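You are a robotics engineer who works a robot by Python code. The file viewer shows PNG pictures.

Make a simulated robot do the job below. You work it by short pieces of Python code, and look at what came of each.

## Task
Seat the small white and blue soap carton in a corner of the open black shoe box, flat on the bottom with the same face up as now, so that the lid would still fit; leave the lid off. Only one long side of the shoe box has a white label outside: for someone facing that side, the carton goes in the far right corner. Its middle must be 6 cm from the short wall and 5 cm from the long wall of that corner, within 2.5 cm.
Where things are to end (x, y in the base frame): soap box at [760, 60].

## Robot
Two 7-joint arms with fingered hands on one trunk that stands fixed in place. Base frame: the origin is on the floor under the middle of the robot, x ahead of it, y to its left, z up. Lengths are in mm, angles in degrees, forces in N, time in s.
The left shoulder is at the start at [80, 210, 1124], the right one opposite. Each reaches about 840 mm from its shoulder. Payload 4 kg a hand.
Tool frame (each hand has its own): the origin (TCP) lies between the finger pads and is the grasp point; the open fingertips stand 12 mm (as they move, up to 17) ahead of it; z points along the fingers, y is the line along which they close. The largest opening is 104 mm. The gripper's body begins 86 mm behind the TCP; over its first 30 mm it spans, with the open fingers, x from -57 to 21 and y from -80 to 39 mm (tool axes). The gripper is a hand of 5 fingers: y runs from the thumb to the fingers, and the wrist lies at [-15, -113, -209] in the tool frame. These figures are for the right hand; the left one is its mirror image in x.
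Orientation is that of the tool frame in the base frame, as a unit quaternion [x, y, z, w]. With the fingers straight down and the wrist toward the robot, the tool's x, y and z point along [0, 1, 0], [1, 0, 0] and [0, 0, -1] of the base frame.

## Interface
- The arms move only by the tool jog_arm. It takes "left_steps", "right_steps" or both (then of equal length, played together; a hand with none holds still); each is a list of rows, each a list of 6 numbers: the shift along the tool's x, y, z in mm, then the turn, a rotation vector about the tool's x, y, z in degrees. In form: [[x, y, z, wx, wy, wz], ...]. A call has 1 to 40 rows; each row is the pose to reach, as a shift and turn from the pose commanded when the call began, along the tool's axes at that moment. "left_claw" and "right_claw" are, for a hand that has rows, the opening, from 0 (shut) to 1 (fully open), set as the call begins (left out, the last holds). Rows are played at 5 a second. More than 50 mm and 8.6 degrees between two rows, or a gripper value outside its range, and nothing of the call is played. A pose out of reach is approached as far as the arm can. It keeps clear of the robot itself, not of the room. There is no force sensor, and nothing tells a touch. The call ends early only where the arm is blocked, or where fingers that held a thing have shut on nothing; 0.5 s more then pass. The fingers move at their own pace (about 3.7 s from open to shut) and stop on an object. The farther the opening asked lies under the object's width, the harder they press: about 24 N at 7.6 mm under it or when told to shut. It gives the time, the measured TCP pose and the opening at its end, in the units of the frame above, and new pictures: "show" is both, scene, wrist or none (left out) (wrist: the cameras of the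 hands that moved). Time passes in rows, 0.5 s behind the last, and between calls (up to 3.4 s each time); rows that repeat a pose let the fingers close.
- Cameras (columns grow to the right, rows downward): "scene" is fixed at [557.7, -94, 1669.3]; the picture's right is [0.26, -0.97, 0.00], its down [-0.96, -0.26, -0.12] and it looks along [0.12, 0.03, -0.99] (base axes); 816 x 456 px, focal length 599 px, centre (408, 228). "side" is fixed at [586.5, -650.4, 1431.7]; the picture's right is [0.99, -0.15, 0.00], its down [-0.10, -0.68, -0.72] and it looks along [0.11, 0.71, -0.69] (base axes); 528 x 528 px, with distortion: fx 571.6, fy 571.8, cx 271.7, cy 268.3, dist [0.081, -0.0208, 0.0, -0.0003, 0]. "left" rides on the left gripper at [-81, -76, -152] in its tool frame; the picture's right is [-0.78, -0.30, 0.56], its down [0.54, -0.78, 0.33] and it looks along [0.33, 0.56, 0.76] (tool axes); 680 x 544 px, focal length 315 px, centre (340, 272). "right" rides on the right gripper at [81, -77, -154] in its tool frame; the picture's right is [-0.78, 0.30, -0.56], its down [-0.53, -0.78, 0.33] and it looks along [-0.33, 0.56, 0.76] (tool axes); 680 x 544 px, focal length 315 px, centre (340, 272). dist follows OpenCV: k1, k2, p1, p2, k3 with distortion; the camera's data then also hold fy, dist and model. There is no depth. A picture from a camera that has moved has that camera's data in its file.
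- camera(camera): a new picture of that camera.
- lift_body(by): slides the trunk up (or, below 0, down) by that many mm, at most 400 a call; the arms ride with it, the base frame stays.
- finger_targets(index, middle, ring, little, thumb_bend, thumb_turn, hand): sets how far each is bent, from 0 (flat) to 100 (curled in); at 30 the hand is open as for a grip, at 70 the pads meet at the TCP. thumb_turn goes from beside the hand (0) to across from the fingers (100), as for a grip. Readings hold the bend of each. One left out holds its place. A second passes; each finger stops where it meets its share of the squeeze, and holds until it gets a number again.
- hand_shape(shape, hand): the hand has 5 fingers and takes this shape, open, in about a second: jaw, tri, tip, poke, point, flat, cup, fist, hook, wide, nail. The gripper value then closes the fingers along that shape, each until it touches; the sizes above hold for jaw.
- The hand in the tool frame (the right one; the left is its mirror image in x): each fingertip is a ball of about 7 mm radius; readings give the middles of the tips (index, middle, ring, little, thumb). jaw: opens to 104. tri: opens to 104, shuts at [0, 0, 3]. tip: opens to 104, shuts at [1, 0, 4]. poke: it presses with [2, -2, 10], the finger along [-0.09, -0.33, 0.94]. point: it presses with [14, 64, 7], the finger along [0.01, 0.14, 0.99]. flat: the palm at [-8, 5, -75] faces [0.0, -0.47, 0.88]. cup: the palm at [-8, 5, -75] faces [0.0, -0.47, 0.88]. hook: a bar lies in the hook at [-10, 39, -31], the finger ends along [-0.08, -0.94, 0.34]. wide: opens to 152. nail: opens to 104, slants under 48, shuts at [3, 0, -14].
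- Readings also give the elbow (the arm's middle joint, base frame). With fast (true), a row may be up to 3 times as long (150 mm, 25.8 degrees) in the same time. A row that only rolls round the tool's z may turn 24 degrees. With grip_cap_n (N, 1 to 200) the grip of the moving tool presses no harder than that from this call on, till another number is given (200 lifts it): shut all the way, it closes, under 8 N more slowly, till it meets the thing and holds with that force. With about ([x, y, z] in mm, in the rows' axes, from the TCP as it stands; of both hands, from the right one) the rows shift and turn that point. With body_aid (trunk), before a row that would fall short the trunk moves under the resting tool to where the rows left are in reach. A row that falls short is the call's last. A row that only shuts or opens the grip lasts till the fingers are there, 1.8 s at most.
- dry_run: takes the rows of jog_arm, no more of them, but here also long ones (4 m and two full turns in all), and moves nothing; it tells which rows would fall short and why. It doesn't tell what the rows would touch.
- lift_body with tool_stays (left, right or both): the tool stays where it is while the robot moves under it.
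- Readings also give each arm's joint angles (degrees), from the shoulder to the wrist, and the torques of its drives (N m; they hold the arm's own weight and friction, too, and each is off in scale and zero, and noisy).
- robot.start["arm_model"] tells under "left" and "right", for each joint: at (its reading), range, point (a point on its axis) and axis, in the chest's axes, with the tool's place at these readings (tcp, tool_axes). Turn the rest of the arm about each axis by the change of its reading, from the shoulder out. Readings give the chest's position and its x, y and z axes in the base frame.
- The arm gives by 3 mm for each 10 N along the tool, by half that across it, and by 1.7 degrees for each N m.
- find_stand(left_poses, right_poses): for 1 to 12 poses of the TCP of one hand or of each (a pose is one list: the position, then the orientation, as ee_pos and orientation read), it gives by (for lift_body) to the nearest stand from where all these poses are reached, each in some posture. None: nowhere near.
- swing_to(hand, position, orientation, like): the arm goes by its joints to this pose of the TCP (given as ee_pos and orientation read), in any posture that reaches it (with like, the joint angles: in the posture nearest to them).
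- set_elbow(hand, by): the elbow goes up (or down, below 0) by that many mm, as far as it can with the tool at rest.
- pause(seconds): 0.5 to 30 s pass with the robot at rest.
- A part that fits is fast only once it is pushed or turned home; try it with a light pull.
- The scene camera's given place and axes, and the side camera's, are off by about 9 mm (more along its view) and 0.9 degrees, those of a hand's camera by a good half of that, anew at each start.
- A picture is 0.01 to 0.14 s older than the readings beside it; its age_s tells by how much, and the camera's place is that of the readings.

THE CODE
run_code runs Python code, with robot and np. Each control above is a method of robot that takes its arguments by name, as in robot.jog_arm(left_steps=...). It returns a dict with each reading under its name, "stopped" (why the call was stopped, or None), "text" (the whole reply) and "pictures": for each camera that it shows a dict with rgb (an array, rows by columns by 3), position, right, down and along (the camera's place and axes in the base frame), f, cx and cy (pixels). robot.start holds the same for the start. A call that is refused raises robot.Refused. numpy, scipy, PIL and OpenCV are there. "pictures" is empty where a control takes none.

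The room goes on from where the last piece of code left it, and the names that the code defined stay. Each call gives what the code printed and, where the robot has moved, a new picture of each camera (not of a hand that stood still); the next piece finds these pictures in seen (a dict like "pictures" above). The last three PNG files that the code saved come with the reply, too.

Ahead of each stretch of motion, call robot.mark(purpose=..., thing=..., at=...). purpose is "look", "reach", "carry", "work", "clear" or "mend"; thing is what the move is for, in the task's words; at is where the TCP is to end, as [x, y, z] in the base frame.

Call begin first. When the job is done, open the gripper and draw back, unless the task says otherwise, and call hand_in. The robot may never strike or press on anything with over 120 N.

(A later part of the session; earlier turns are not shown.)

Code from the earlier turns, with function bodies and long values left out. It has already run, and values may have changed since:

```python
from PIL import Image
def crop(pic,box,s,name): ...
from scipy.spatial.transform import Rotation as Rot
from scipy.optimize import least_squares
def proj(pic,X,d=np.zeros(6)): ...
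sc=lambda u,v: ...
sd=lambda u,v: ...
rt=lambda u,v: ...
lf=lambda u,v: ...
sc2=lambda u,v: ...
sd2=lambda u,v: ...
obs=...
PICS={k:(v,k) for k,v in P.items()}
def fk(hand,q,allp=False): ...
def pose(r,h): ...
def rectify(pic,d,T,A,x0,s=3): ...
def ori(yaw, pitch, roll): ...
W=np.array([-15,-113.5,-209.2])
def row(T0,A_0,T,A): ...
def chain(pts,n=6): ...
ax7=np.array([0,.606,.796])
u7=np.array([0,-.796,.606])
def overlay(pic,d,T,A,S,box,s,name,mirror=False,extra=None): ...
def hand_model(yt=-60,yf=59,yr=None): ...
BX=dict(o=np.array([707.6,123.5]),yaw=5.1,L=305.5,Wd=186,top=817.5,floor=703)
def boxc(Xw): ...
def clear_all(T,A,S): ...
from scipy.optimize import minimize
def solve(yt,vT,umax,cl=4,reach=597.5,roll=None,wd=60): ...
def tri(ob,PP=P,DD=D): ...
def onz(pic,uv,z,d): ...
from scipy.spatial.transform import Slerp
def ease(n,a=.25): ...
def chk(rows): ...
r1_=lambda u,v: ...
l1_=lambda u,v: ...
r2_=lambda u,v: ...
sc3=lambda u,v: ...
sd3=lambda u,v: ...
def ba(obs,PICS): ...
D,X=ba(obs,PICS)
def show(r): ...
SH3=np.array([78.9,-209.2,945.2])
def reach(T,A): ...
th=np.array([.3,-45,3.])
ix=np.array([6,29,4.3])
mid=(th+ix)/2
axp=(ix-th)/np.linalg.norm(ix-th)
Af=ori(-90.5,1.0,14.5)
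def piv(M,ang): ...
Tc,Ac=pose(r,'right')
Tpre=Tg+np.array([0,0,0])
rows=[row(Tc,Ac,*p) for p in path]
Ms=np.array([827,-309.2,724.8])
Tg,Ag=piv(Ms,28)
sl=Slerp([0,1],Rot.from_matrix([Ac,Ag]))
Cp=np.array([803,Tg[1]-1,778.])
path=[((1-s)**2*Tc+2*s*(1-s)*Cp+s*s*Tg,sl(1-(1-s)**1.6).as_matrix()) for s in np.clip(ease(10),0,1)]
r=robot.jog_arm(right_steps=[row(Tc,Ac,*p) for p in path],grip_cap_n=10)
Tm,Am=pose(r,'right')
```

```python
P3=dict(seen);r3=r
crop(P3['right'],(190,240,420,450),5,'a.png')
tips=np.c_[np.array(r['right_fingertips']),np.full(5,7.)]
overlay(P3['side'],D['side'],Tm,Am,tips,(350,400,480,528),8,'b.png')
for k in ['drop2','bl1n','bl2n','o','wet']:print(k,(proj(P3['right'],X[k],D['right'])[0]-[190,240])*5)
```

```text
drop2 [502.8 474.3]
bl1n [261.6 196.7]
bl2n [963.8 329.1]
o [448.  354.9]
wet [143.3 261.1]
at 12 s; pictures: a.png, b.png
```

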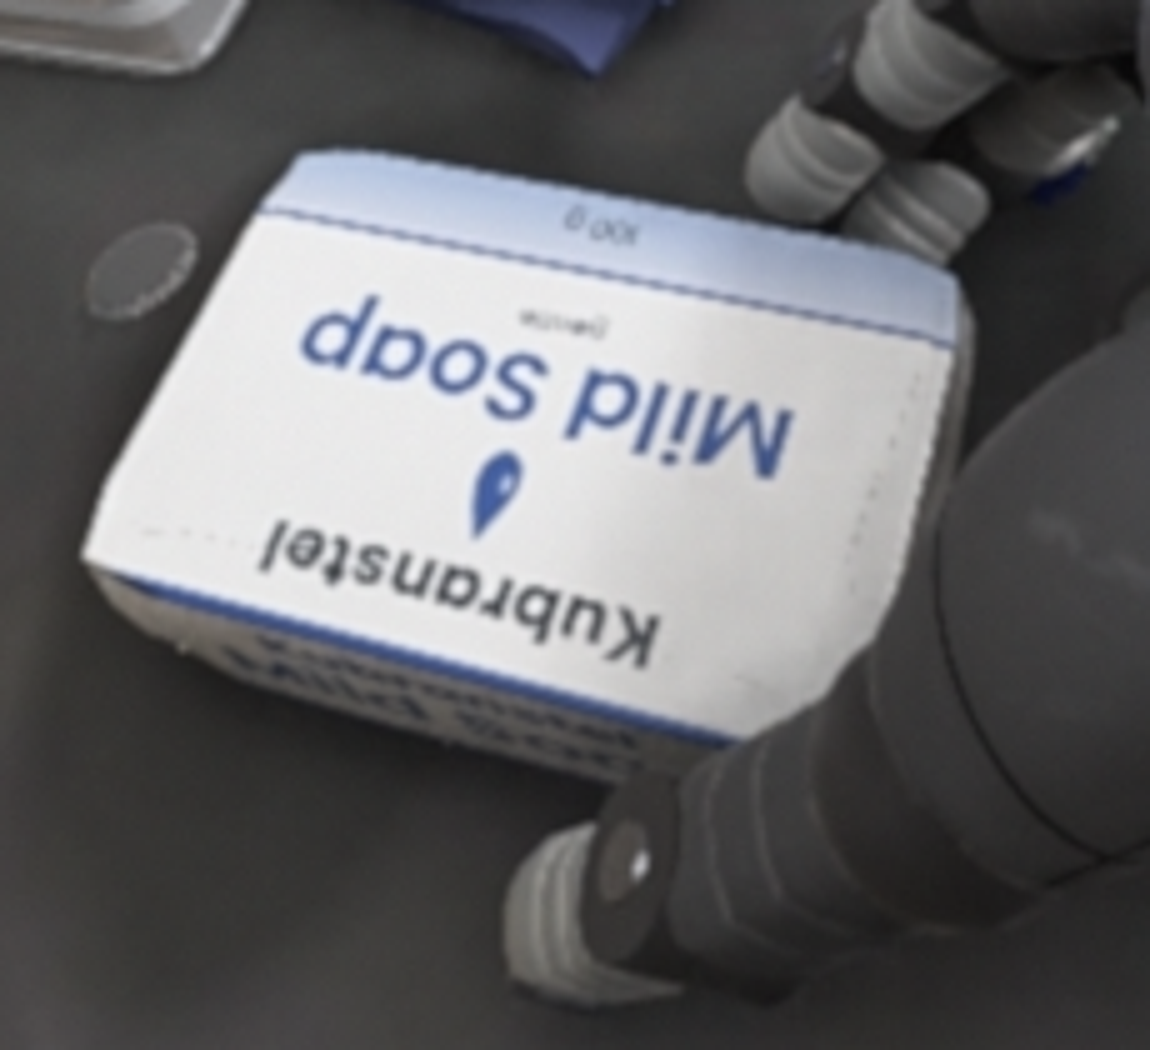

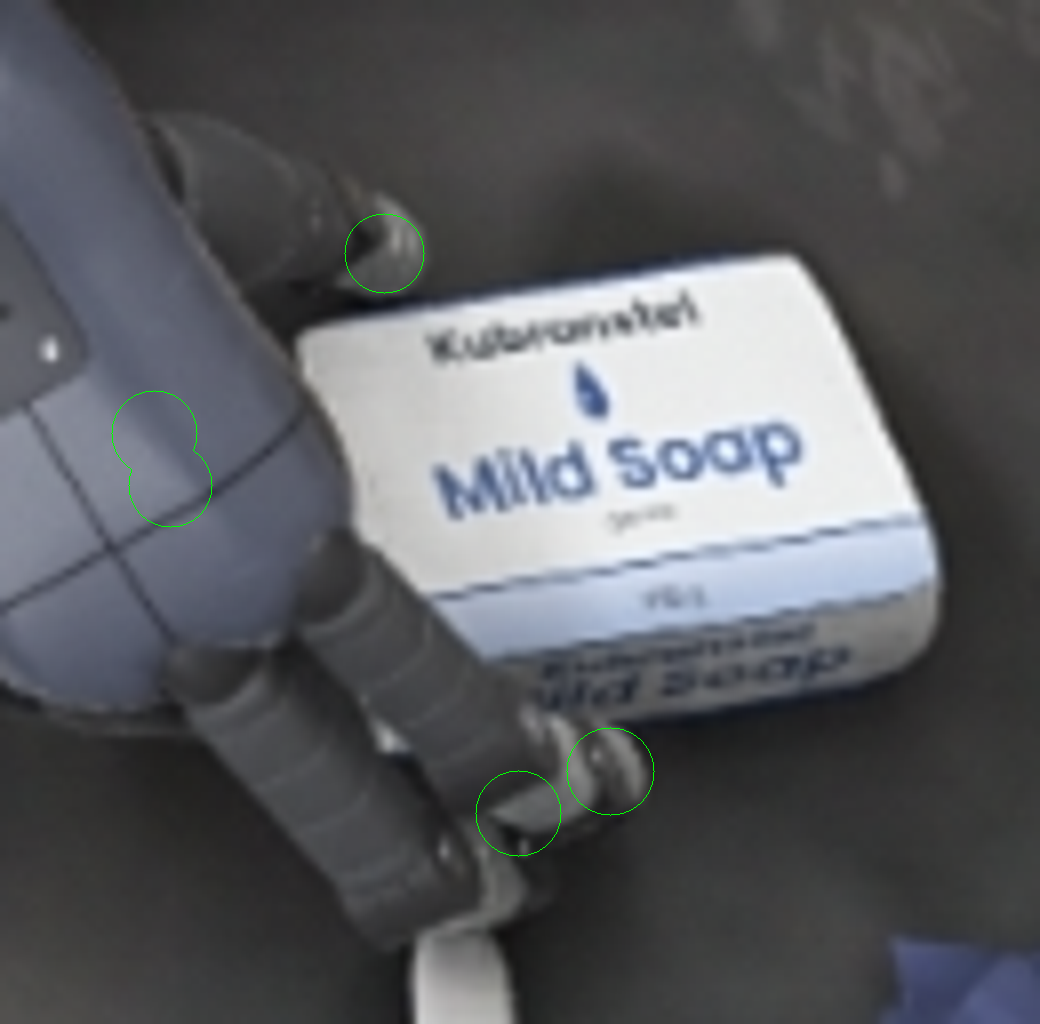

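```python
PICS['r3']=(P3['right'],'right');r3_=lambda u,v:('r3',np.array([u/5+190,v/5+240]))
obs['drop2'].append(r3_(497,489));obs['bl1n'].append(r3_(258,210));obs['bl2n'].append(r3_(956,346));obs['o'].append(r3_(447,371));obs['wet'].append(r3_(142,271))
D,X=ba(obs,PICS)
for k in D:print(k,D[k])
for k in ['NL','NR','NRb','NLb','FLi','drop2','bl1n','bl2n','wet']:print(k,X[k])
r=robot.finger_targets(hand='right',index=62,thumb_bend=50);show(r)
```

```text
rms 0.4448932706641759 1.8941760081930852
scene [-0.2 -2.7 -5.5 -0.2 -0.4  0.9]
side [ 1.5 -3.6  0.3  0.1 -0.1 -0.1]
right [-2.7  4.3  4.7 -0.1  0.1  0.3]
left [  3.6   0.7 -16.    0.3  -0.4  -0.2]
NL [704.7 122.7 812.4]
NR [ 732.4 -182.5  814.1]
NRb [ 731.8 -184.1  698. ]
NLb [703.8 123.5 697.4]
FLi [890.9 139.2 698.8]
drop2 [ 846.4 -298.   732.6]
bl1n [ 891.8 -325.6  732.4]
bl2n [ 802.4 -327.9  731.8]
wet [ 928.4 -329.4  698.5]
stopped None
clock 13.3
right_ee_pos [822.1, -318.3, 723.8]
right_width 57.2
right_bend [48.0, 47.0, 95.0, 87.0, 49.0, 99.0]
right_fingertips [[7.7, 33.7, 5.5], [-11.1, 37.2, 4.1], [-24.3, -14.3, -54.4], [-33.3, -17.0, -41.3], [2.5, -39.1, 3.0]]
right_joint angles [5.5, 79.5, -58.6, 13.5, 8.8, -59.6, 126.4]
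right_joint torques [-0.09, 17.69, 0.63, 3.79, -1.04, 0.41, -0.09]
chest position [2.4, 0.3, 944.4]
at 13 s; pictures: scene, right, side
```

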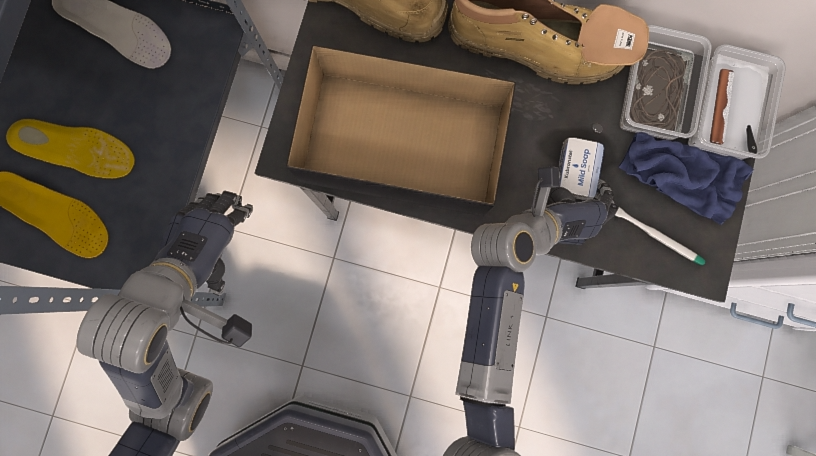

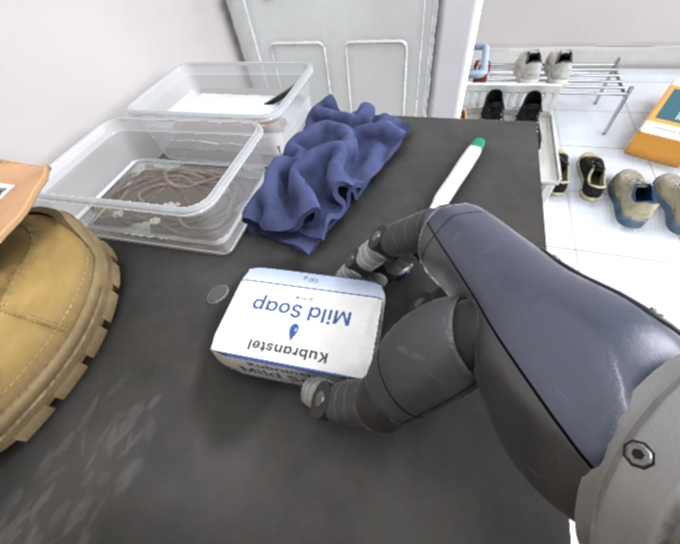

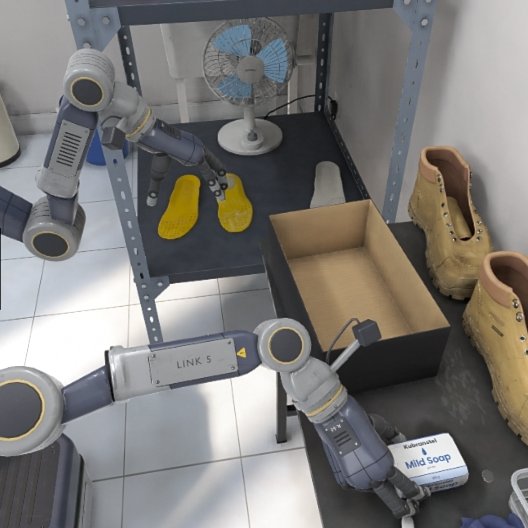

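```python
P4=dict(seen);r4=r;Tm,Am=pose(r,'right')
Image.fromarray(np.hstack([rectify(P3['right'],D['right'],Tm,Am,0)[300:,210:],rectify(P4['right'],D['right'],Tm,Am,0)[300:,210:]])).save('a.png')
tips=np.c_[np.array(r['right_fingertips']),np.full(5,7.)]
overlay(P4['right'],D['right'],Tm,Am,tips,(190,220,520,460),4,'b.png')
overlay(P4['side'],D['side'],Tm,Am,tips,(350,400,480,528),8,'c.png')
```

```text
at 13 s; pictures: a.png, b.png, c.png
```

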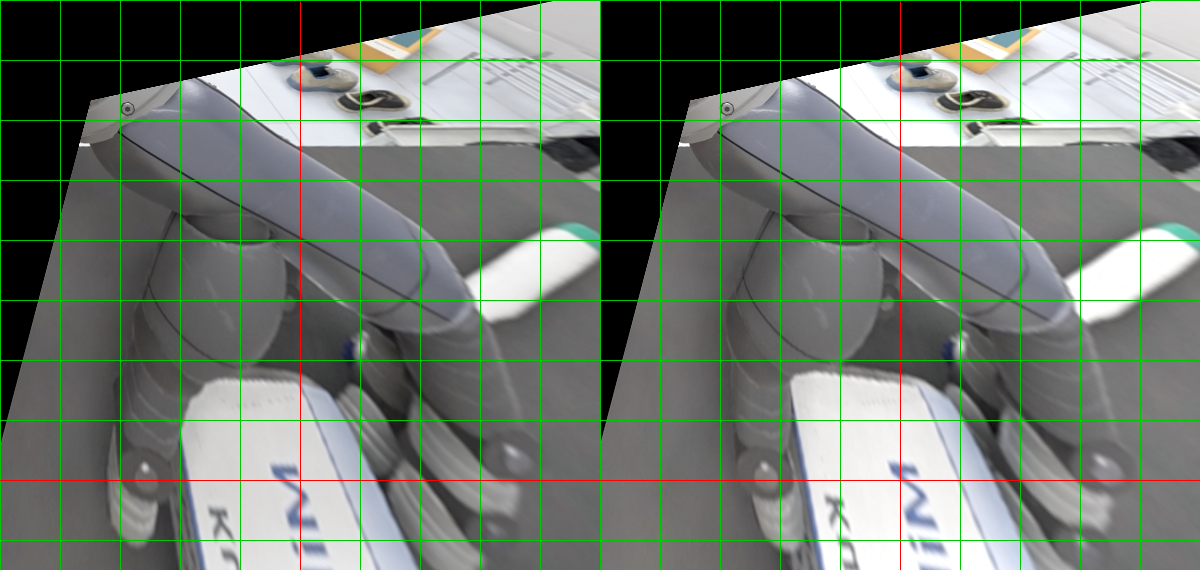

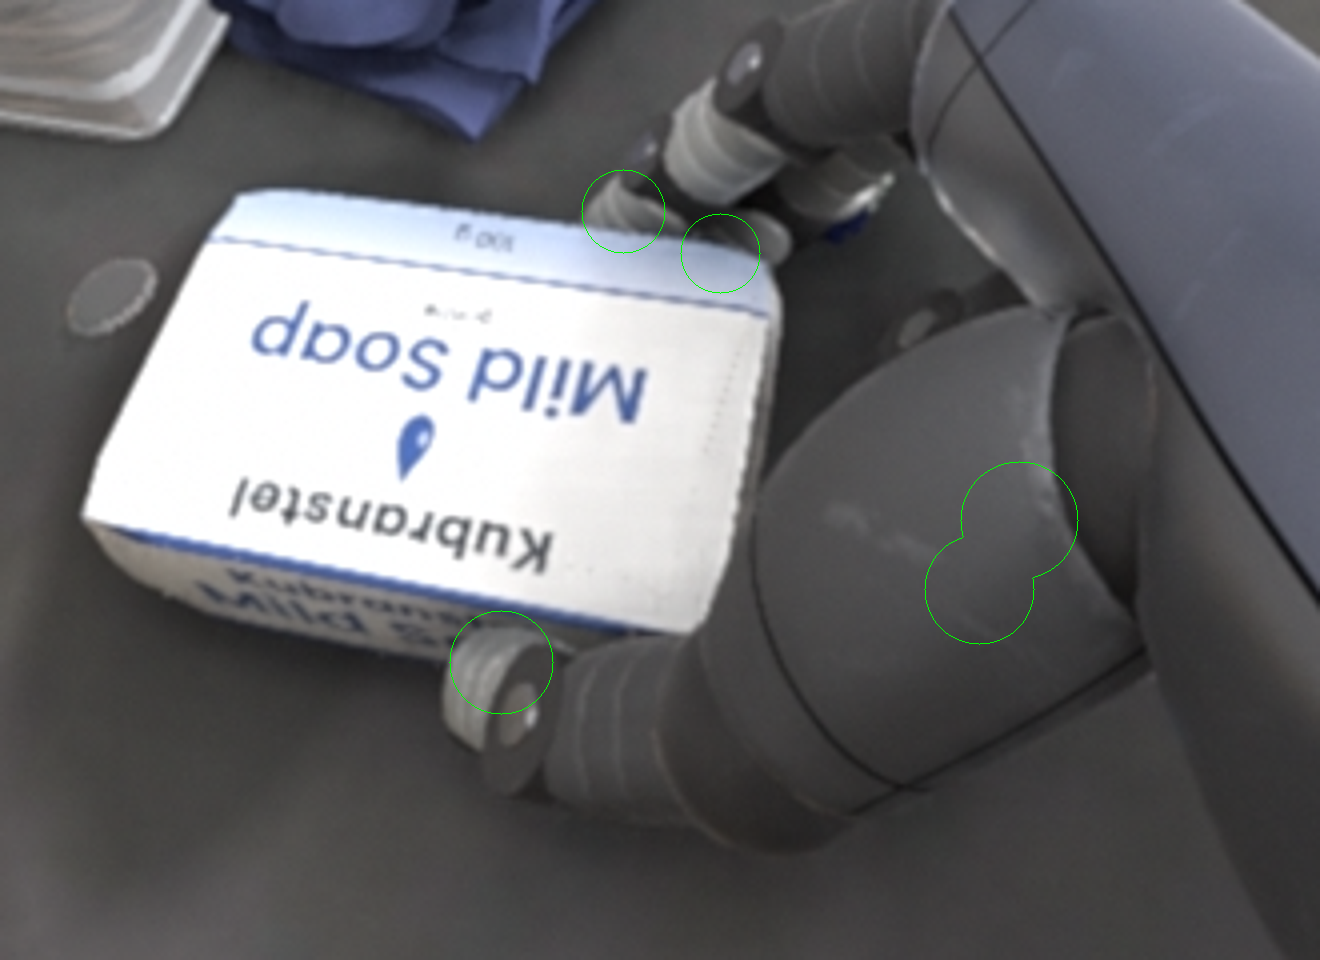

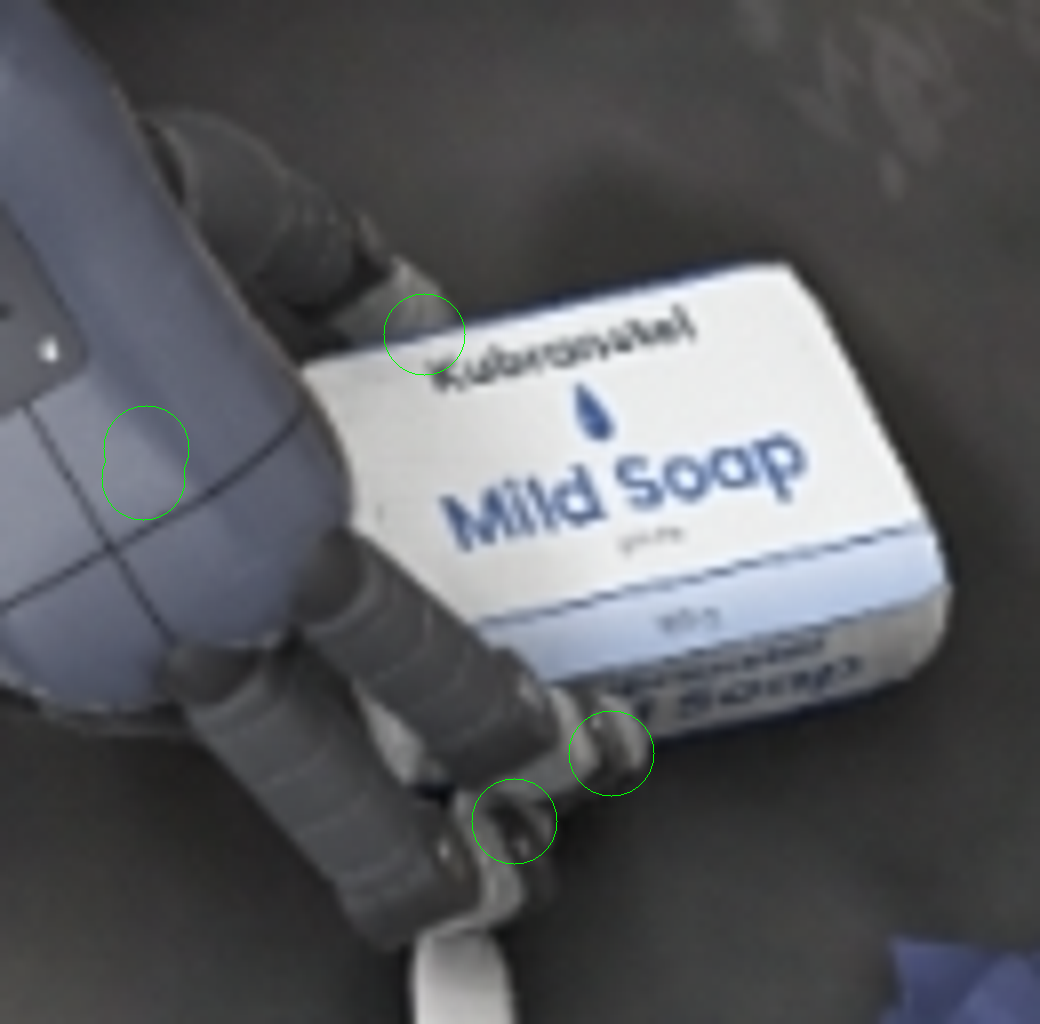

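```python
def hand_model(yt=-60,yf=59,yr=None):
    S=[];I=lambda v:np.interp(yt,[-60,-54,-39],v)
    S+=chain([[1,I([-30,-31,-31.5]),-82,14],[1,I([-32,-34,-35]),-70,17],[0,I([-42,-45.5,-46.5]),I([-48,-50,-52]),11],[0,I([-54,-53,-46]),-19,8.5],[1,yt,3,8]])
    for x0,x1 in [(10,6),(-11,-11)]:
        S+=chain([[x0,25,-78,11],[(x0+x1)/2,47,-36,9],[x1,yf+10,-14,8],[x1,yf,4.3,7]],4)
    S+=chain([[-30,22,-78,11],[-28,16,-33,9],[-25,-10,-33,8],[-24,-14,-54,7]],4)
    S+=chain([[-47,10,-80,10],[-42,18,-36,9],[-37,-4,-25,8],[-33,-17,-41,7]],4)
    for f in np.linspace(-1,1,7):
        g=f*f*(1 if f<0 else .6)
        S+=chain([[-15+f*14,-58+5*g,-118-5*g,13],[-15+f*18,-48+4*g,-108-6*g,13],[-15+f*23,-36,-103-6*g,13],[-17+f*28,-10,-94-2*g,12],[-17+f*28,12,-80,11]],4)
    for s,r_ in [(-2,30),(-14,32),(-30,33),(-45,33),(-60,35)]:
        for a in np.radians(np.arange(0,360,12)):
            S.append(np.r_[np.array([-15,-53,-128])+ax7*s+r_*(np.cos(a)*u7+np.sin(a)*np.array([1,0,0])),2.5])
    S.append([-15,-113.5,-209,48]);S.append([81,-87,-167,22]);S+=chain([[20,-82,-165,9],[70,-87,-167,9]])
    return np.array(S,float)
overlay(P4['right'],D['right'],Tm,Am,hand_model(-39,34)[:25],(250,220,560,470),4,'b.png')
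BX.update(o=np.array([706,122]),yaw=5.0,top=814,floor=700.8)
def solve(yt,vC,umax,cl=3,rch=597.5,roll=None,off=22):
    yf=yt+73;S=hand_model(yt,yf);ft=np.array([[6,yf,4.3],[1,yt,3]])
    def un(p): return p[:3],ori(p[3],p[4],p[5] if roll is None else roll)
    def cen(T,A):
        e=np.cross([0,0,1],A[:,1]);e/=np.linalg.norm(e);return T+A@ft.mean(0)+e*19
    def f(p):
        T,A=un(p);return (ft@A.T+T)[:,2]@[.6,.4]+1e-3*(p[5]-10)**2
    def c(p):
        T,A=un(p);u,v=boxc(cen(T,A))
        return np.r_[clear_all(T,A,S)-cl,rch-reach(T,A),umax-u,vC-v]
    s=minimize(f,[790,35,750,12,12,5],constraints={'type':'ineq','fun':c},bounds=[(760,810),(0,80),(715,780),(-15,35),(-5,25),(-10,35)],method='SLSQP',options={'maxiter':300})
    T,A=un(s.x)
    print('yt',yt,'v',vC,'umax',umax,'roll',roll,'->',s.x,'index,thumb over floor',(ft@A.T+T)[:,2]-BX['floor'],'uv',np.ravel(boxc(cen(T,A))),'minc %.1f'%c(s.x).min())
    return s.x
for yt in [-39,-47,-54]:
    for um in [58,64]:
        for ro in [None,14]: solve(yt,68,um,roll=ro)
```

```text
yt -39 v 68 umax 58 roll None -> [781.8  40.8 731.2  28.6  10.5  -6.6] index,thumb over floor [31.7 20.3] uv [58. 68.] minc -0.0
yt -39 v 68 umax 58 roll 14 -> [779.5  38.1 736.9  20.2  11.6  10. ] index,thumb over floor [40.3 25.7] uv [58. 68.] minc -0.0
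yt -39 v 68 umax 64 roll None -> [781.9  40.7 731.2  28.2  10.5  -6.8] index,thumb over floor [31.7 20.3] uv [58.3 68. ] minc -0.0
yt -39 v 68 umax 64 roll 14 -> [781.1  37.1 734.3   8.1   7.4  10. ] index,thumb over floor [35.2 25.8] uv [64. 68.] minc -0.0
yt -47 v 68 umax 58 roll None -> [781.4  42.5 731.3  24.3  10.5  -4.4] index,thumb over floor [30.6 18.9] uv [51.8 68. ] minc -0.0
yt -47 v 68 umax 58 roll 14 -> [783.3  38.  734.4   9.3   8.6  10. ] index,thumb over floor [34.8 24. ] uv [58. 68.] minc -0.0
yt -47 v 68 umax 64 roll None -> [781.4  42.5 731.3  24.3  10.5  -4.4] index,thumb over floor [30.6 18.9] uv [51.8 68. ] minc -0.0
yt -47 v 68 umax 64 roll 14 -> [786.6  37.9 734.4   7.7   9.2  10. ] index,thumb over floor [35.  23.4] uv [61.9 68. ] minc -0.0
yt -54 v 68 umax 58 roll None -> [780.8  43.8 731.3  22.1  10.4  -3.2] index,thumb over floor [29.4 17.8] uv [45.4 68. ] minc -0.0
yt -54 v 68 umax 58 roll 14 -> [786.6  38.3 734.4   7.7   9.2  10. ] index,thumb over floor [34.  22.3] uv [55. 68.] minc -0.0
yt -54 v 68 umax 64 roll None -> [780.8  43.8 731.3  22.1  10.4  -3.2] index,thumb over floor [29.4 17.8] uv [45.4 68. ] minc -0.0
yt -54 v 68 umax 64 roll 14 -> [786.6  38.3 734.4   7.7   9.2  10. ] index,thumb over floor [34.  22.3] uv [55. 68.] minc -0.0
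at 13 s; pictures: b.png
```

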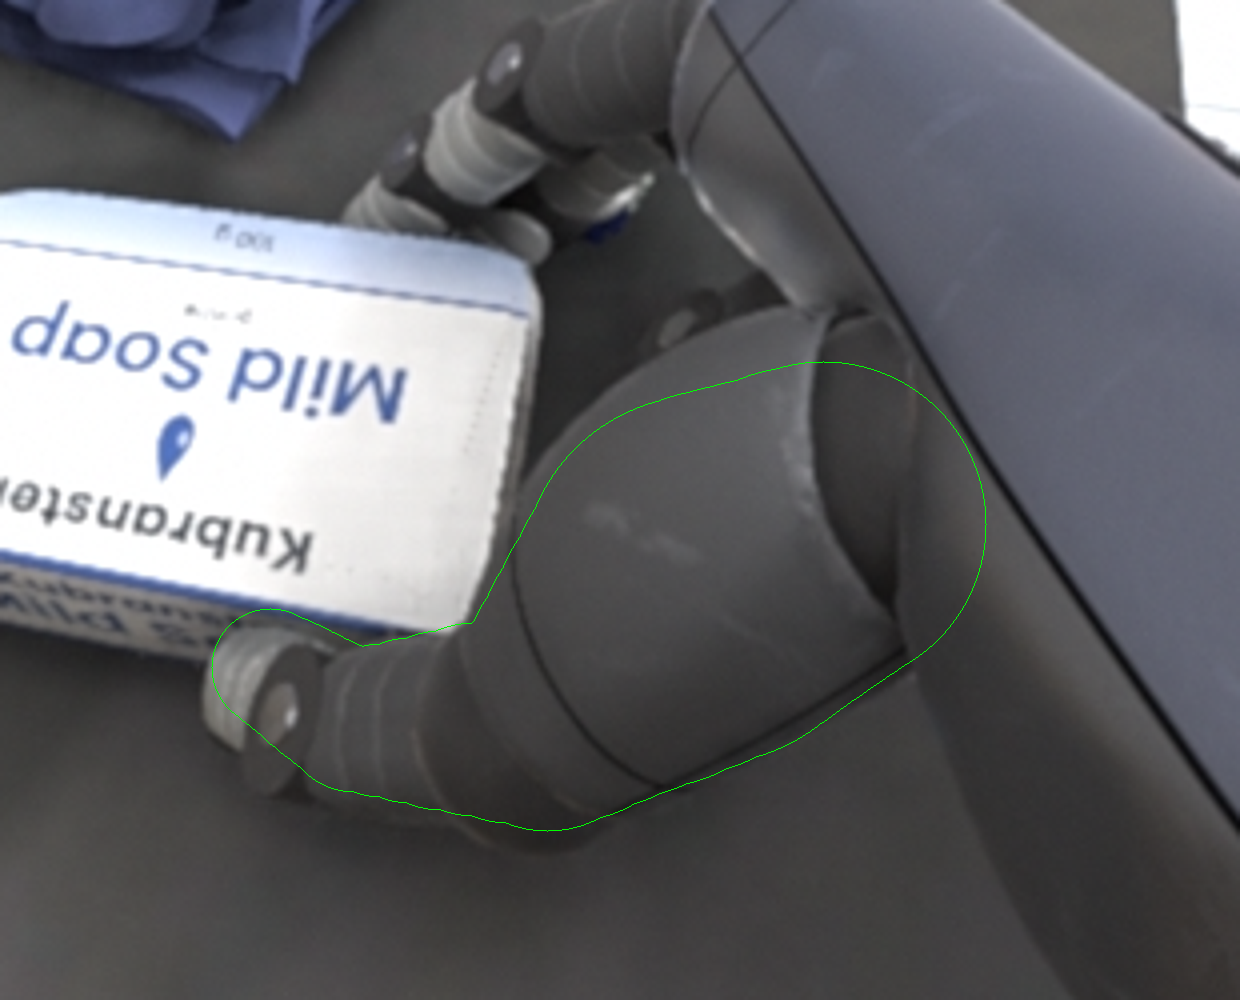

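```python
F=np.array(r['right_fingertips']);th=F[4];ix=F[0];mid=(th+ix)/2;axp=(ix-th)/np.linalg.norm(ix-th)
M0=Tm+Am@mid;print(M0,Tm+Am@th,Tm+Am@ix)
M1=np.array([752,-298,M0[2]+.3])
path=[]
for s in np.clip(ease(12),0,1):
    A=Rot.from_euler('z',16*s,degrees=True).as_matrix()@Am@Rot.from_rotvec(-axp*np.radians(33*s)).as_matrix()
    M=M0+(M1-M0)*np.array([s,1-(1-s)**2,s]);path.append((M-A@mid,A))
S=hand_model(-39,34)
for T,A in path: print(T,round(reach(T,A),1),round(clear_all(T,A,S).min()),F[1]@A.T+T)
rows=[row(Tm,Am,*p) for p in path];d=robot.dry_run(right_steps=rows);print(chk(rows),d['text'])
if d['text'].startswith('every') and max(reach(*p) for p in path)<597.5:
    robot.mark(purpose="carry",thing="soap carton",at=[float(v) for v in path[-1][0].round()])
    r=robot.jog_arm(right_steps=rows);show(r)
    Tm,Am=pose(r,'right');print(Tm-path[-1][0],np.degrees(Rot.from_matrix(path[-1][1].T@Am).as_rotvec()))
```

```text
[ 828.7 -315.6  724.1] [ 826.  -279.2  723.8] [ 831.5 -352.   724.4]
[ 820.7 -317.7  723.9] 596.0 33 [ 815.3 -354.8  712.9]
[ 816.5 -315.9  724.1] 594.3 35 [ 811.2 -353.1  713.4]
[ 809.4 -313.2  724.5] 592.1 39 [ 804.6 -350.6  714.3]
[ 801.  -310.4  725. ] 590.1 41 [ 796.7 -348.   715.4]
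[ 792.7 -307.9  725.4] 588.8 44 [ 789.  -345.8  716.5]
[ 784.4 -305.9  725.9] 588.1 48 [ 781.2 -344.   717.7]
[ 776.1 -304.4  726.4] 587.8 50 [ 773.6 -342.6  718.9]
[ 767.8 -303.2  726.8] 588.0 51 [ 766.1 -341.6  720.1]
[ 759.5 -302.4  727.2] 588.4 53 [ 758.6 -341.   721.3]
[ 752.7 -302.1  727.6] 588.9 54 [ 752.5 -340.8  722.3]
[ 748.6 -302.1  727.8] 589.3 55 [ 748.8 -340.8  722.9]
[ 747.2 -302.1  727.9] 589.4 55 [ 747.6 -340.8  723.2]
(np.float64(8.879140332906955), np.float64(4.063335164154092)) every row is in reach
right fingertips at the last pose, as now bent (base frame): [[764.0, -332.0, 725.0], [748.0, -340.0, 723.0], [712.0, -296.0, 777.0], [705.0, -294.0, 762.0], [740.0, -265.0, 724.0]]
stopped None
clock 16.0
right_ee_pos [747.3, -300.6, 727.6]
right_width 57.2
right_bend [47.0, 46.0, 95.0, 87.0, 50.0, 99.0]
right_fingertips [[8.0, 36.7, 5.4], [-10.8, 39.2, 4.4], [-24.3, -14.3, -54.4], [-33.2, -17.9, -42.6], [1.9, -35.8, 2.9]]
right_joint angles [6.8, 83.3, -54.7, 18.8, 17.3, -81.3, 87.3]
right_joint torques [-0.31, 18.07, 0.61, 3.55, -0.89, 0.2, -0.09]
chest position [2.4, 0.2, 944.4]
[ 0.1  1.5 -0.3] [ 0.5 -0.1  0.2]
at 16 s; pictures: scene, right, side
```

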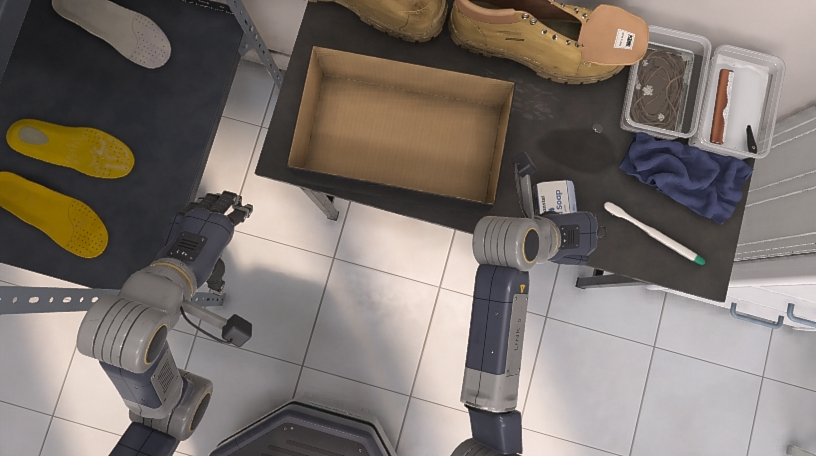

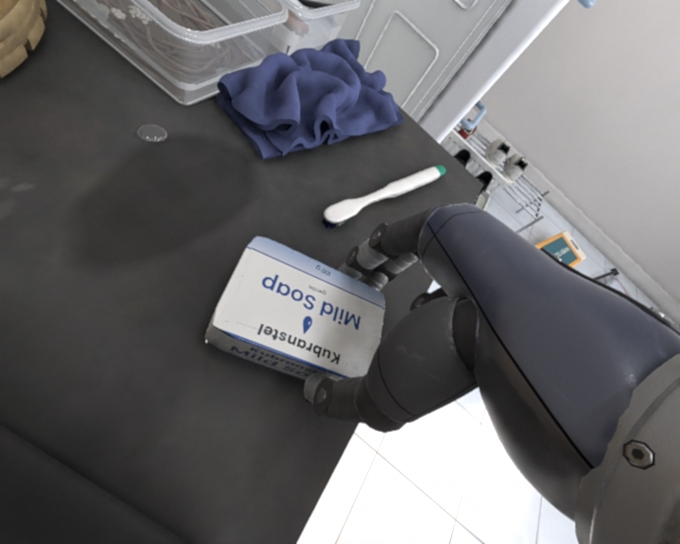

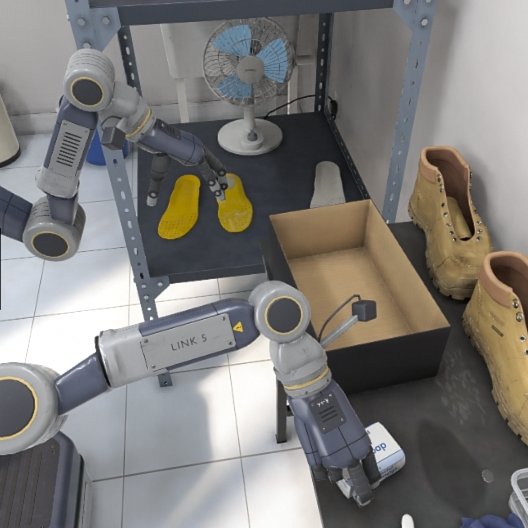

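```python
from scipy.ndimage import map_coordinates,gaussian_filter
P5=dict(seen)
# carton frame: origin mid of top face, x along the text, z up
ex=X['bl1n']-X['bl2n'];ex[2]=0;ex/=np.linalg.norm(ex);RC0=np.array([ex,np.cross([0,0,1],ex),[0,0,1]]).T
C0=(X['bl1n']+X['bl2n'])/2+RC0[:,1]*18;C0[2]=732.4
gx,gy=np.meshgrid(np.arange(-38,38.1,.6),np.arange(-23,27,.6));G=np.c_[gx.ravel(),gy.ravel(),np.zeros(gx.size)]
def samp(pic,cam,C,R,sg):
    g=pic['rgb'][...,0].astype(float);uv=proj(pic,G@R.T+C,D[cam])-.5
    v=map_coordinates(g,[uv[:,1],uv[:,0]],order=1).reshape(gx.shape)
    v=gaussian_filter(v,sg)/gaussian_filter(v,14);return ((v-v.mean())/v.std()).ravel()
FE={k:RC0.T@(X[k]-C0) for k in ['drop2','bl1n','bl2n','o']}
FE['K']=RC0.T@(onz(P3['right'],r3_(645,640)[1],732.4,D['right'])-C0);FE['l']=RC0.T@(onz(P3['right'],r3_(273,547)[1],732.4,D['right'])-C0)
def fitc(pic,C,R,cam='right',pts=None):
    p=np.zeros(6);un=lambda p:(C+p[:3],Rot.from_rotvec(np.radians(p[3:])).as_matrix()@R)
    if pts:
        p=least_squares(lambda p:np.r_[np.concatenate([proj(pic,un(p)[1]@FE[k]+un(p)[0],D[cam])[0]-v for k,v in pts.items()]),p*.05],p).x
    for sg in [5,3,1.5]:
        t=samp(P3['right'],'right',C0,RC0,sg)
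        s=least_squares(lambda q:samp(pic,cam,*un(q-100),sg)-t,p+100,diff_step=5e-4);p=s.x-100
    Cn,Rn=un(p);print('fit rms %.2f'%np.sqrt(np.mean(s.fun**2)),'top mid',Cn,'yaw,pitch,roll',Rot.from_matrix(Rn).as_euler('ZYX',degrees=True))
    return Cn,Rn
def tipsin(r,C,R):
    T,A=pose(r,'right');print('tips in carton',((np.array(r['right_fingertips'])@A.T+T-C)@R)[[0,1,4]].round(1).tolist())
C,R=fitc(P4['right'],C0+[0,-4,0],Rot.from_euler('z',3,degrees=True).as_matrix()@RC0);tipsin(r4,C,R)
C,R=fitc(P5['right'],np.array([771,-293,732.4]),Rot.from_euler('z',20,degrees=True).as_matrix(),pts={'drop2':(307,323),'bl1n':(248,247),'K':(335,360),'l':(260,329),'o':(294,294)});tipsin(r,C,R)
crop(P5['right'],(190,220,420,440),5,'a.png')
```

```text
fit rms 0.18 top mid [ 846.1 -312.9  732.7] yaw,pitch,roll [4.8 0.  1. ]
tips in carton [[-17.9, -37.9, -7.7], [-33.0, -40.2, -19.3], [-17.2, 35.1, -9.5]]
fit rms 0.24 top mid [ 768.7 -293.6  732.2] yaw,pitch,roll [20.8  0.4  0.3]
tips in carton [[-16.8, -36.4, -7.8], [-35.7, -37.3, -9.9], [-17.0, 36.4, -8.1]]
at 16 s; pictures: a.png
```

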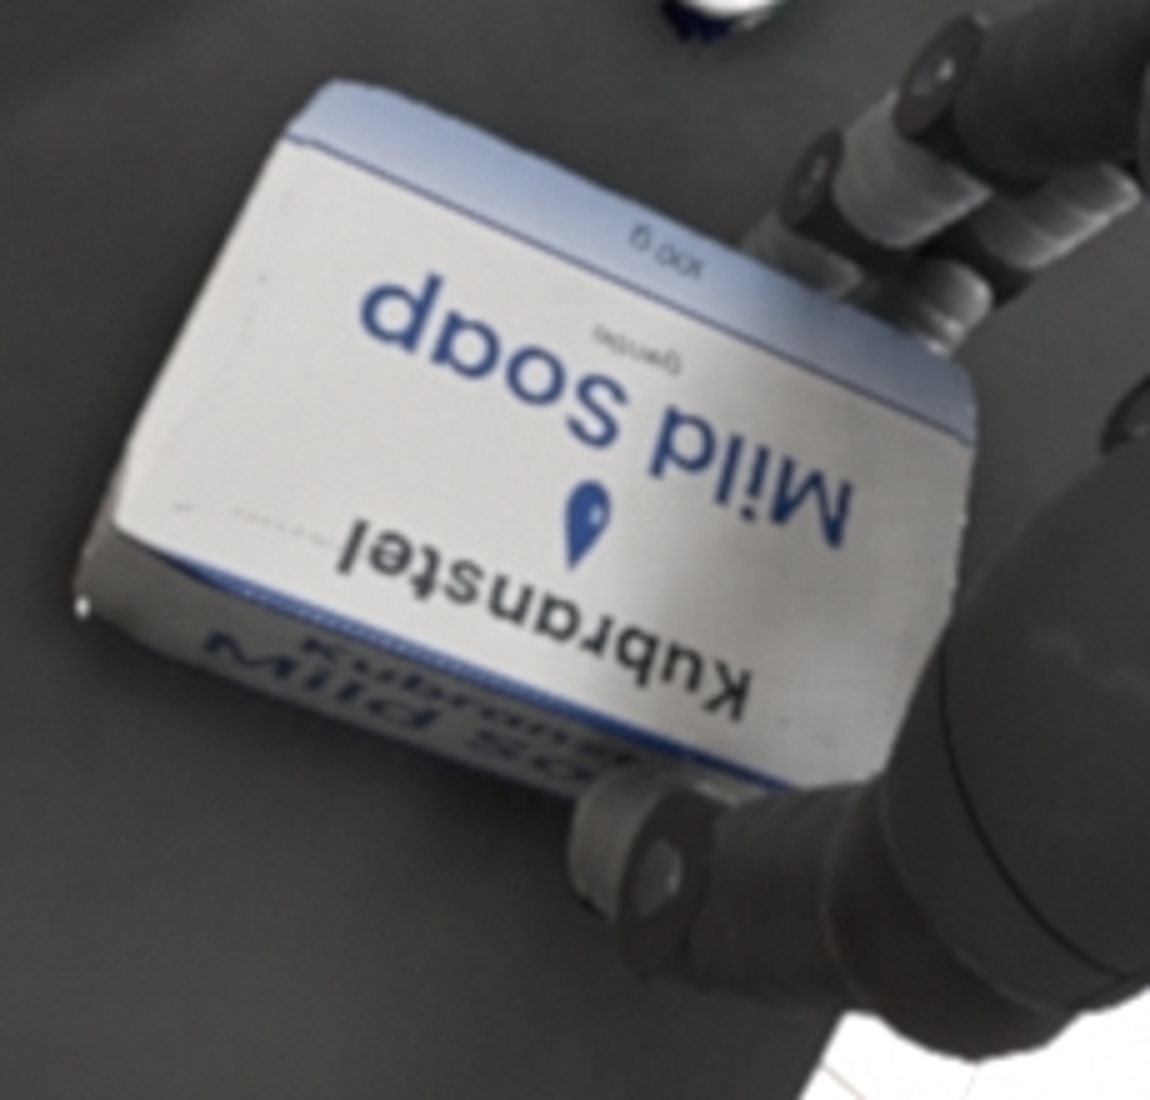

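```python
r=robot.finger_targets(hand='right',index=64,middle=64,thumb_bend=42);show(r)
```

```text
stopped None
clock 17.3
right_ee_pos [746.7, -301.3, 727.2]
right_width 69.0
right_bend [47.0, 49.0, 95.0, 90.0, 42.0, 99.0]
right_fingertips [[5.6, 37.1, 3.7], [-10.6, 35.5, 3.8], [-24.3, -14.3, -54.4], [-32.7, -17.2, -47.4], [0.3, -46.0, 3.1]]
right_joint angles [6.9, 83.2, -54.7, 18.9, 17.3, -81.3, 87.3]
right_joint torques [0.43, 16.99, 0.97, 3.88, -0.85, 0.25, -0.11]
chest position [2.4, 0.2, 944.4]
at 17 s; pictures: scene, right, side
```

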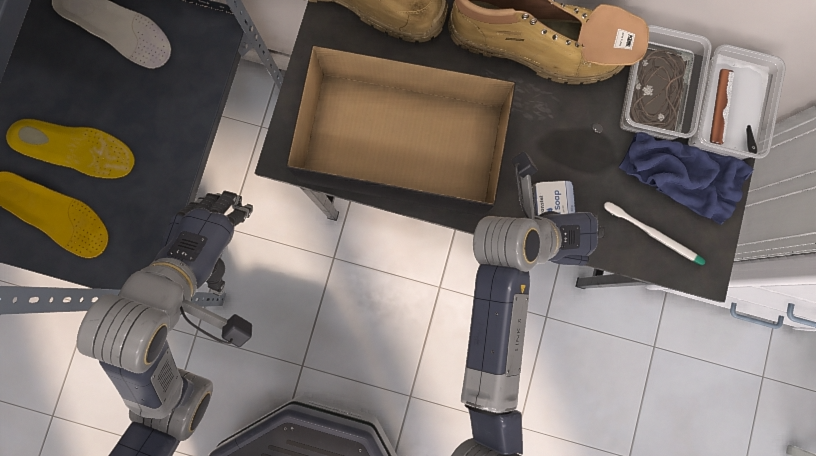

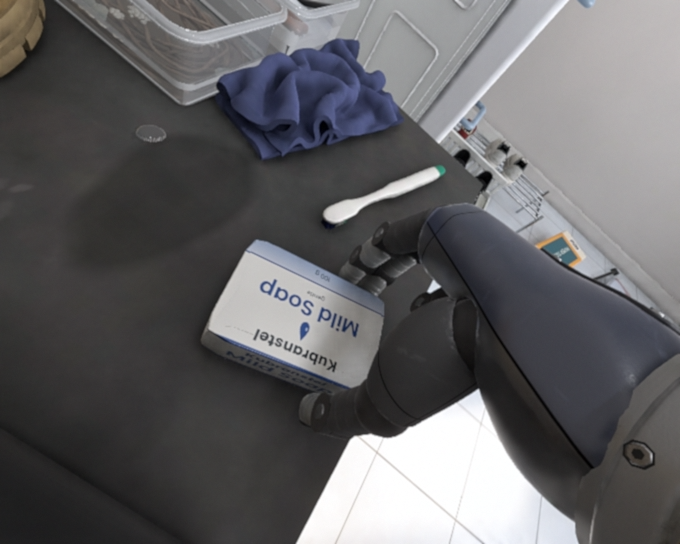

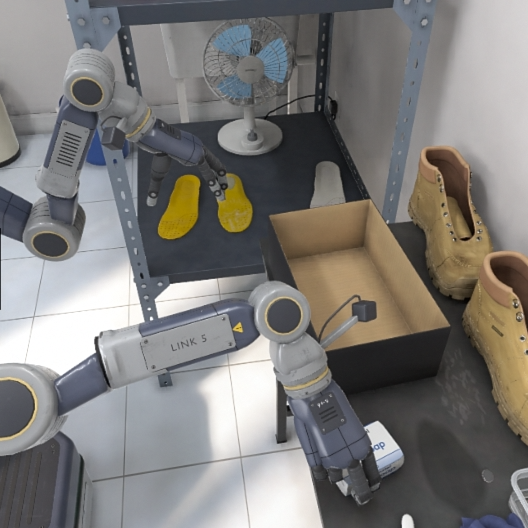

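```python
r=robot.finger_targets(hand='right',index=64,middle=64);show(r)
pic=robot.camera(camera='right')['pictures']['right']
C,R=fitc(pic,C+R[:,1]*10,Rot.from_euler('z',17,degrees=True).as_matrix());tipsin(r,C,R)
```

```text
stopped None
clock 18.6
right_ee_pos [746.8, -301.2, 727.3]
right_width 58.7
right_bend [55.0, 54.0, 95.0, 92.0, 42.0, 99.0]
right_fingertips [[6.5, 25.9, 5.3], [-12.1, 26.1, 5.5], [-24.3, -14.3, -54.4], [-33.7, -16.0, -53.4], [0.2, -47.7, 2.9]]
right_joint angles [6.9, 83.3, -54.7, 18.8, 17.3, -81.3, 87.3]
right_joint torques [-0.28, 17.16, 0.54, 3.26, -0.76, 0.23, -0.01]
chest position [2.4, 0.2, 944.4]
fit rms 0.35 top mid [ 765.2 -285.4  731.2] yaw,pitch,roll [16.8  0.2 -2.3]
tips in carton [[-15.3, -35.6, -9.1], [-33.7, -35.3, -12.3], [-20.5, 38.1, -6.1]]
at 19 s; pictures: scene, right, side
```

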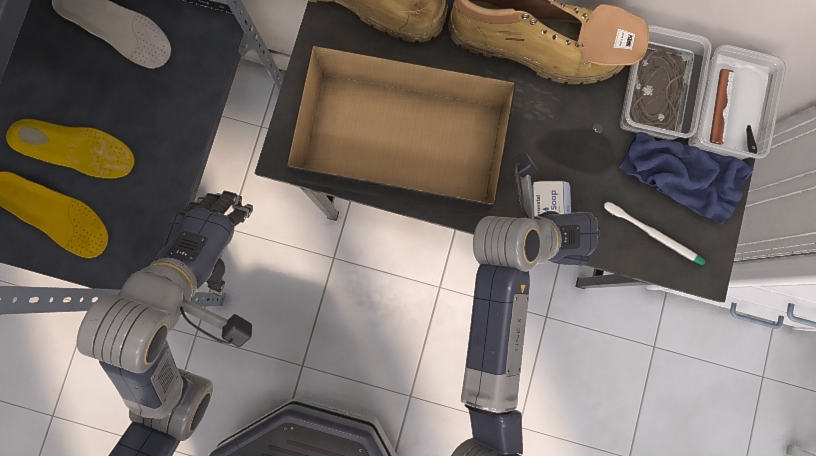

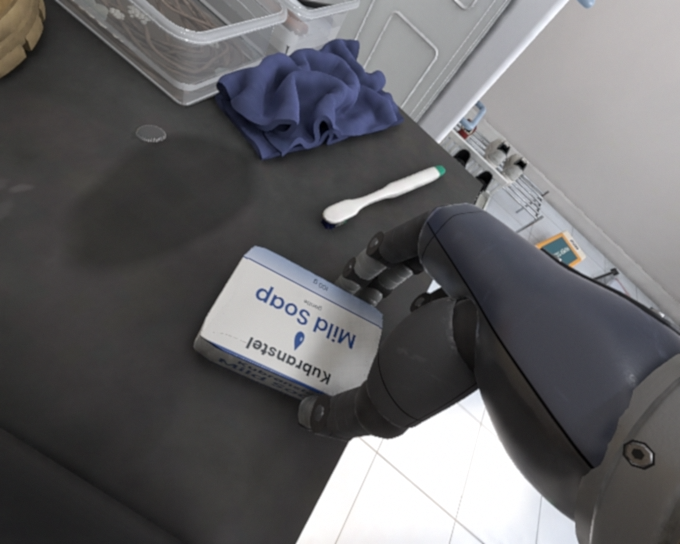

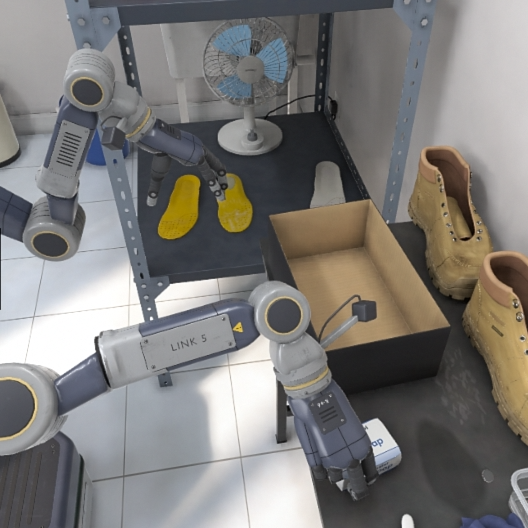

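```python
Tm,Am=pose(r,'right')
Rf=Rot.from_euler('z',16.8,degrees=True).as_matrix();Cf=np.array([765.2,-284.8,732.2])
Cc=Am.T@(Cf-Tm);Rc=Am.T@Rf;HC=33.8
def corners(): return np.array([[x,y,z] for z in(-HC,0) for x in(-43,43) for y in(-29,29)])@Rc.T+Cc
def full():
    e=np.array([[x,y,z] for z in(-HC+3,-17,-3) for x in np.linspace(-43,43,9) for y in np.linspace(-28,28,5) if abs(x)==43 or abs(y)==28])@Rc.T+Cc
    return np.vstack([hand_model(-47.7,26),np.c_[e,np.full(len(e),3.)]])
def solve2(umax,vmax,yawmax,cl=3,rch=597.5):
    S=full();K=corners()
    un=lambda p:(p[:3],ori(*p[3:]))
    def f(p):
        T,A=un(p);return (K@A.T+T)[:4,2].mean()
    def c(p):
        T,A=un(p);Kw=K@A.T+T;u,v=boxc(Kw.mean(0));e=A@Rc[:,0]
        return np.r_[clear_all(T,A,S)-cl,rch-reach(T,A),umax-u,vmax-v,Kw[:4,2]-BX['floor'],yawmax-(np.degrees(np.arctan2(e[1],e[0]))-90-BX['yaw'])]
    s=minimize(f,[786,38,738,10,9,8],constraints={'type':'ineq','fun':c},bounds=[(760,810),(0,80),(715,780),(-15,35),(-5,25),(-10,35)],method='SLSQP',options={'maxiter':300})
    T,A=un(s.x);Kw=K@A.T+T
    print(umax,vmax,yawmax,cl,'->',s.x,'corners over floor',Kw[:4,2]-BX['floor'],'uv',np.ravel(boxc(Kw.mean(0))),Kw.mean(0),'minc %.1f'%c(s.x).min())
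    return s.x
for um in [54,58]:
    for vm in [64,70]:
        for ym in [0,6,12]: solve2(um,vm,ym)
```

```text
54 64 0 3 -> [777.6  38.5 749.9   2.9   2.2  33. ] corners over floor [14.9 13.3 49.4 47.7] uv [54. 64.] [765.4  62.9 747.6] minc -0.0
54 64 6 3 -> [778.9  40.7 738.7   8.6   6.8  20.3] corners over floor [ 7.8  1.7 23.9 17.8] uv [54. 64.] [765.4  62.9 730.1] minc -0.0
54 64 12 3 -> [779.9  44.  735.3  15.6   9.8   9.5] corners over floor [ 8.8  0.   8.8 -0. ] uv [54. 64.] [765.4  62.9 721.9] minc -0.0
54 70 0 3 -> [778.1  32.6 746.7   3.    2.3  30.7] corners over floor [12.1 10.4 43.3 41.6] uv [54. 70.] [765.9  57.  743.4] minc -0.0
54 70 6 3 -> [779.4  35.1 736.7   8.9   6.7  18.3] corners over floor [ 6.2  0.3 19.3 13.4] uv [54. 70.] [765.9  57.  727.2] minc -0.0
54 70 12 3 -> [780.2  37.8 734.9  14.6   9.    9.5] corners over floor [ 8.1 -0.   8.1  0. ] uv [54. 70.] [765.9  57.  721.6] minc -0.0
58 64 0 3 -> [780.5  40.9 734.9   3.4   6.6  13.7] corners over floor [ 5.7  0.  12.   6.3] uv [58. 64.] [769.4  63.3 723.6] minc -0.0
58 64 6 3 -> [781.1  42.4 734.4   6.8   8.3   9.5] corners over floor [7.3 0.  7.3 0. ] uv [58. 64.] [769.4  63.3 721.2] minc -0.0
58 64 12 3 -> [781.1  42.4 734.4   6.8   8.3   9.5] corners over floor [7.3 0.  7.3 0. ] uv [58. 64.] [769.4  63.3 721.2] minc -0.0
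58 70 0 3 -> [781.   35.3 734.3   3.6   6.7  11.9] corners over floor [5.7 0.  9.3 3.6] uv [58. 70.] [769.9  57.3 722.3] minc 0.0
58 70 6 3 -> [781.4  36.2 734.    5.6   7.6   9.5] corners over floor [6.6 0.  6.6 0. ] uv [58. 70.] [769.9  57.3 720.9] minc -0.0
58 70 12 3 -> [781.4  36.2 734.    5.6   7.6   9.5] corners over floor [ 6.6  0.   6.6 -0. ] uv [58. 70.] [769.9  57.3 720.9] minc -0.0
at 19 s; pictures: none, as the robot has not moved
```

```python
from scipy.interpolate import BSpline
S=full()
Te=np.array([789,36,858.]);Ae=ori(6.4,11.5,9.5)
cp=np.array([Tm,Tm+[0,0,70],[745,-290,885],[765,-120,895],[790,30,895],Te])
bs=BSpline([0,0,0,0,1/3,2/3,1,1,1,1],cp,3);tt=np.linspace(0,1,400);L=np.r_[0,np.cumsum(np.linalg.norm(np.diff(bs(tt),axis=0),axis=1))]
sl=Slerp([0,1],Rot.from_matrix([Am,Ae]))
path=[(bs(np.interp(s*L[-1],L,tt)),sl(1-(1-s)**1.25).as_matrix()) for s in np.clip(ease(22),0,1)]
for T,A in path: print(T,round(reach(T,A),1),round(clear_all(T,A,S).min()),round((corners()@A.T+T)[:,2].min()))
rows=[row(Tm,Am,*p) for p in path];d=robot.dry_run(right_steps=rows);print(chk(rows),d['text'])
if d['text'].startswith('every') and max(reach(*p) for p in path)<597.5 and min(clear_all(*p,S).min() for p in path)>15:
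    robot.mark(purpose="carry",thing="soap carton",at=[781,40,734])
    r=robot.jog_arm(right_steps=rows);show(r)
    Tm,Am=pose(r,'right');print(Tm-path[-1][0],np.degrees(Rot.from_matrix(path[-1][1].T@Am).as_rotvec()))
```

```text
[ 746.8 -301.2  729.9] 588.2 58 701
[ 746.8 -301.2  737.6] 584.5 62 708
[ 746.8 -300.9  750.5] 578.7 59 721
[ 746.7 -300.2  768.6] 571.5 55 739
[ 746.7 -298.2  791.8] 563.6 49 761
[ 746.8 -293.1  819. ] 556.5 41 788
[ 747.3 -282.2  845.2] 551.8 27 814
[ 748.9 -263.   865.8] 549.2 24 834
[ 751.5 -237.8  878.5] 547.9 34 846
[ 754.6 -210.5  885.6] 547.6 40 852
[ 758.1 -182.6  889.5] 548.7 43 856
[ 761.8 -154.5  891.7] 551.3 44 858
[ 765.7 -126.4  892.9] 555.3 45 859
[769.8 -98.2 893.6] 561.0 45 859
[774.  -70.1 893.8] 568.2 47 859
[778.3 -42.1 893. ] 576.5 48 858
[782.5 -14.8 890.1] 585.5 49 855
[785.8   7.6 884.8] 592.9 49 849
[788.   23.6 876.9] 597.8 46 841
[788.9  32.5 867.6] 599.6 34 832
[789.   35.5 860.5] 599.5 28 825
[789.  36. 858.] 599.2 27 822
(np.float64(28.416739680083026), np.float64(5.771216218970472)) every row is in reach
right fingertips at the last pose, as now bent (base frame): [[814.0, 46.0, 858.0], [817.0, 29.0, 854.0], [769.0, 2.0, 902.0], [768.0, -8.0, 900.0], [742.0, 31.0, 844.0]]
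at 19 s; pictures: scene, side
```

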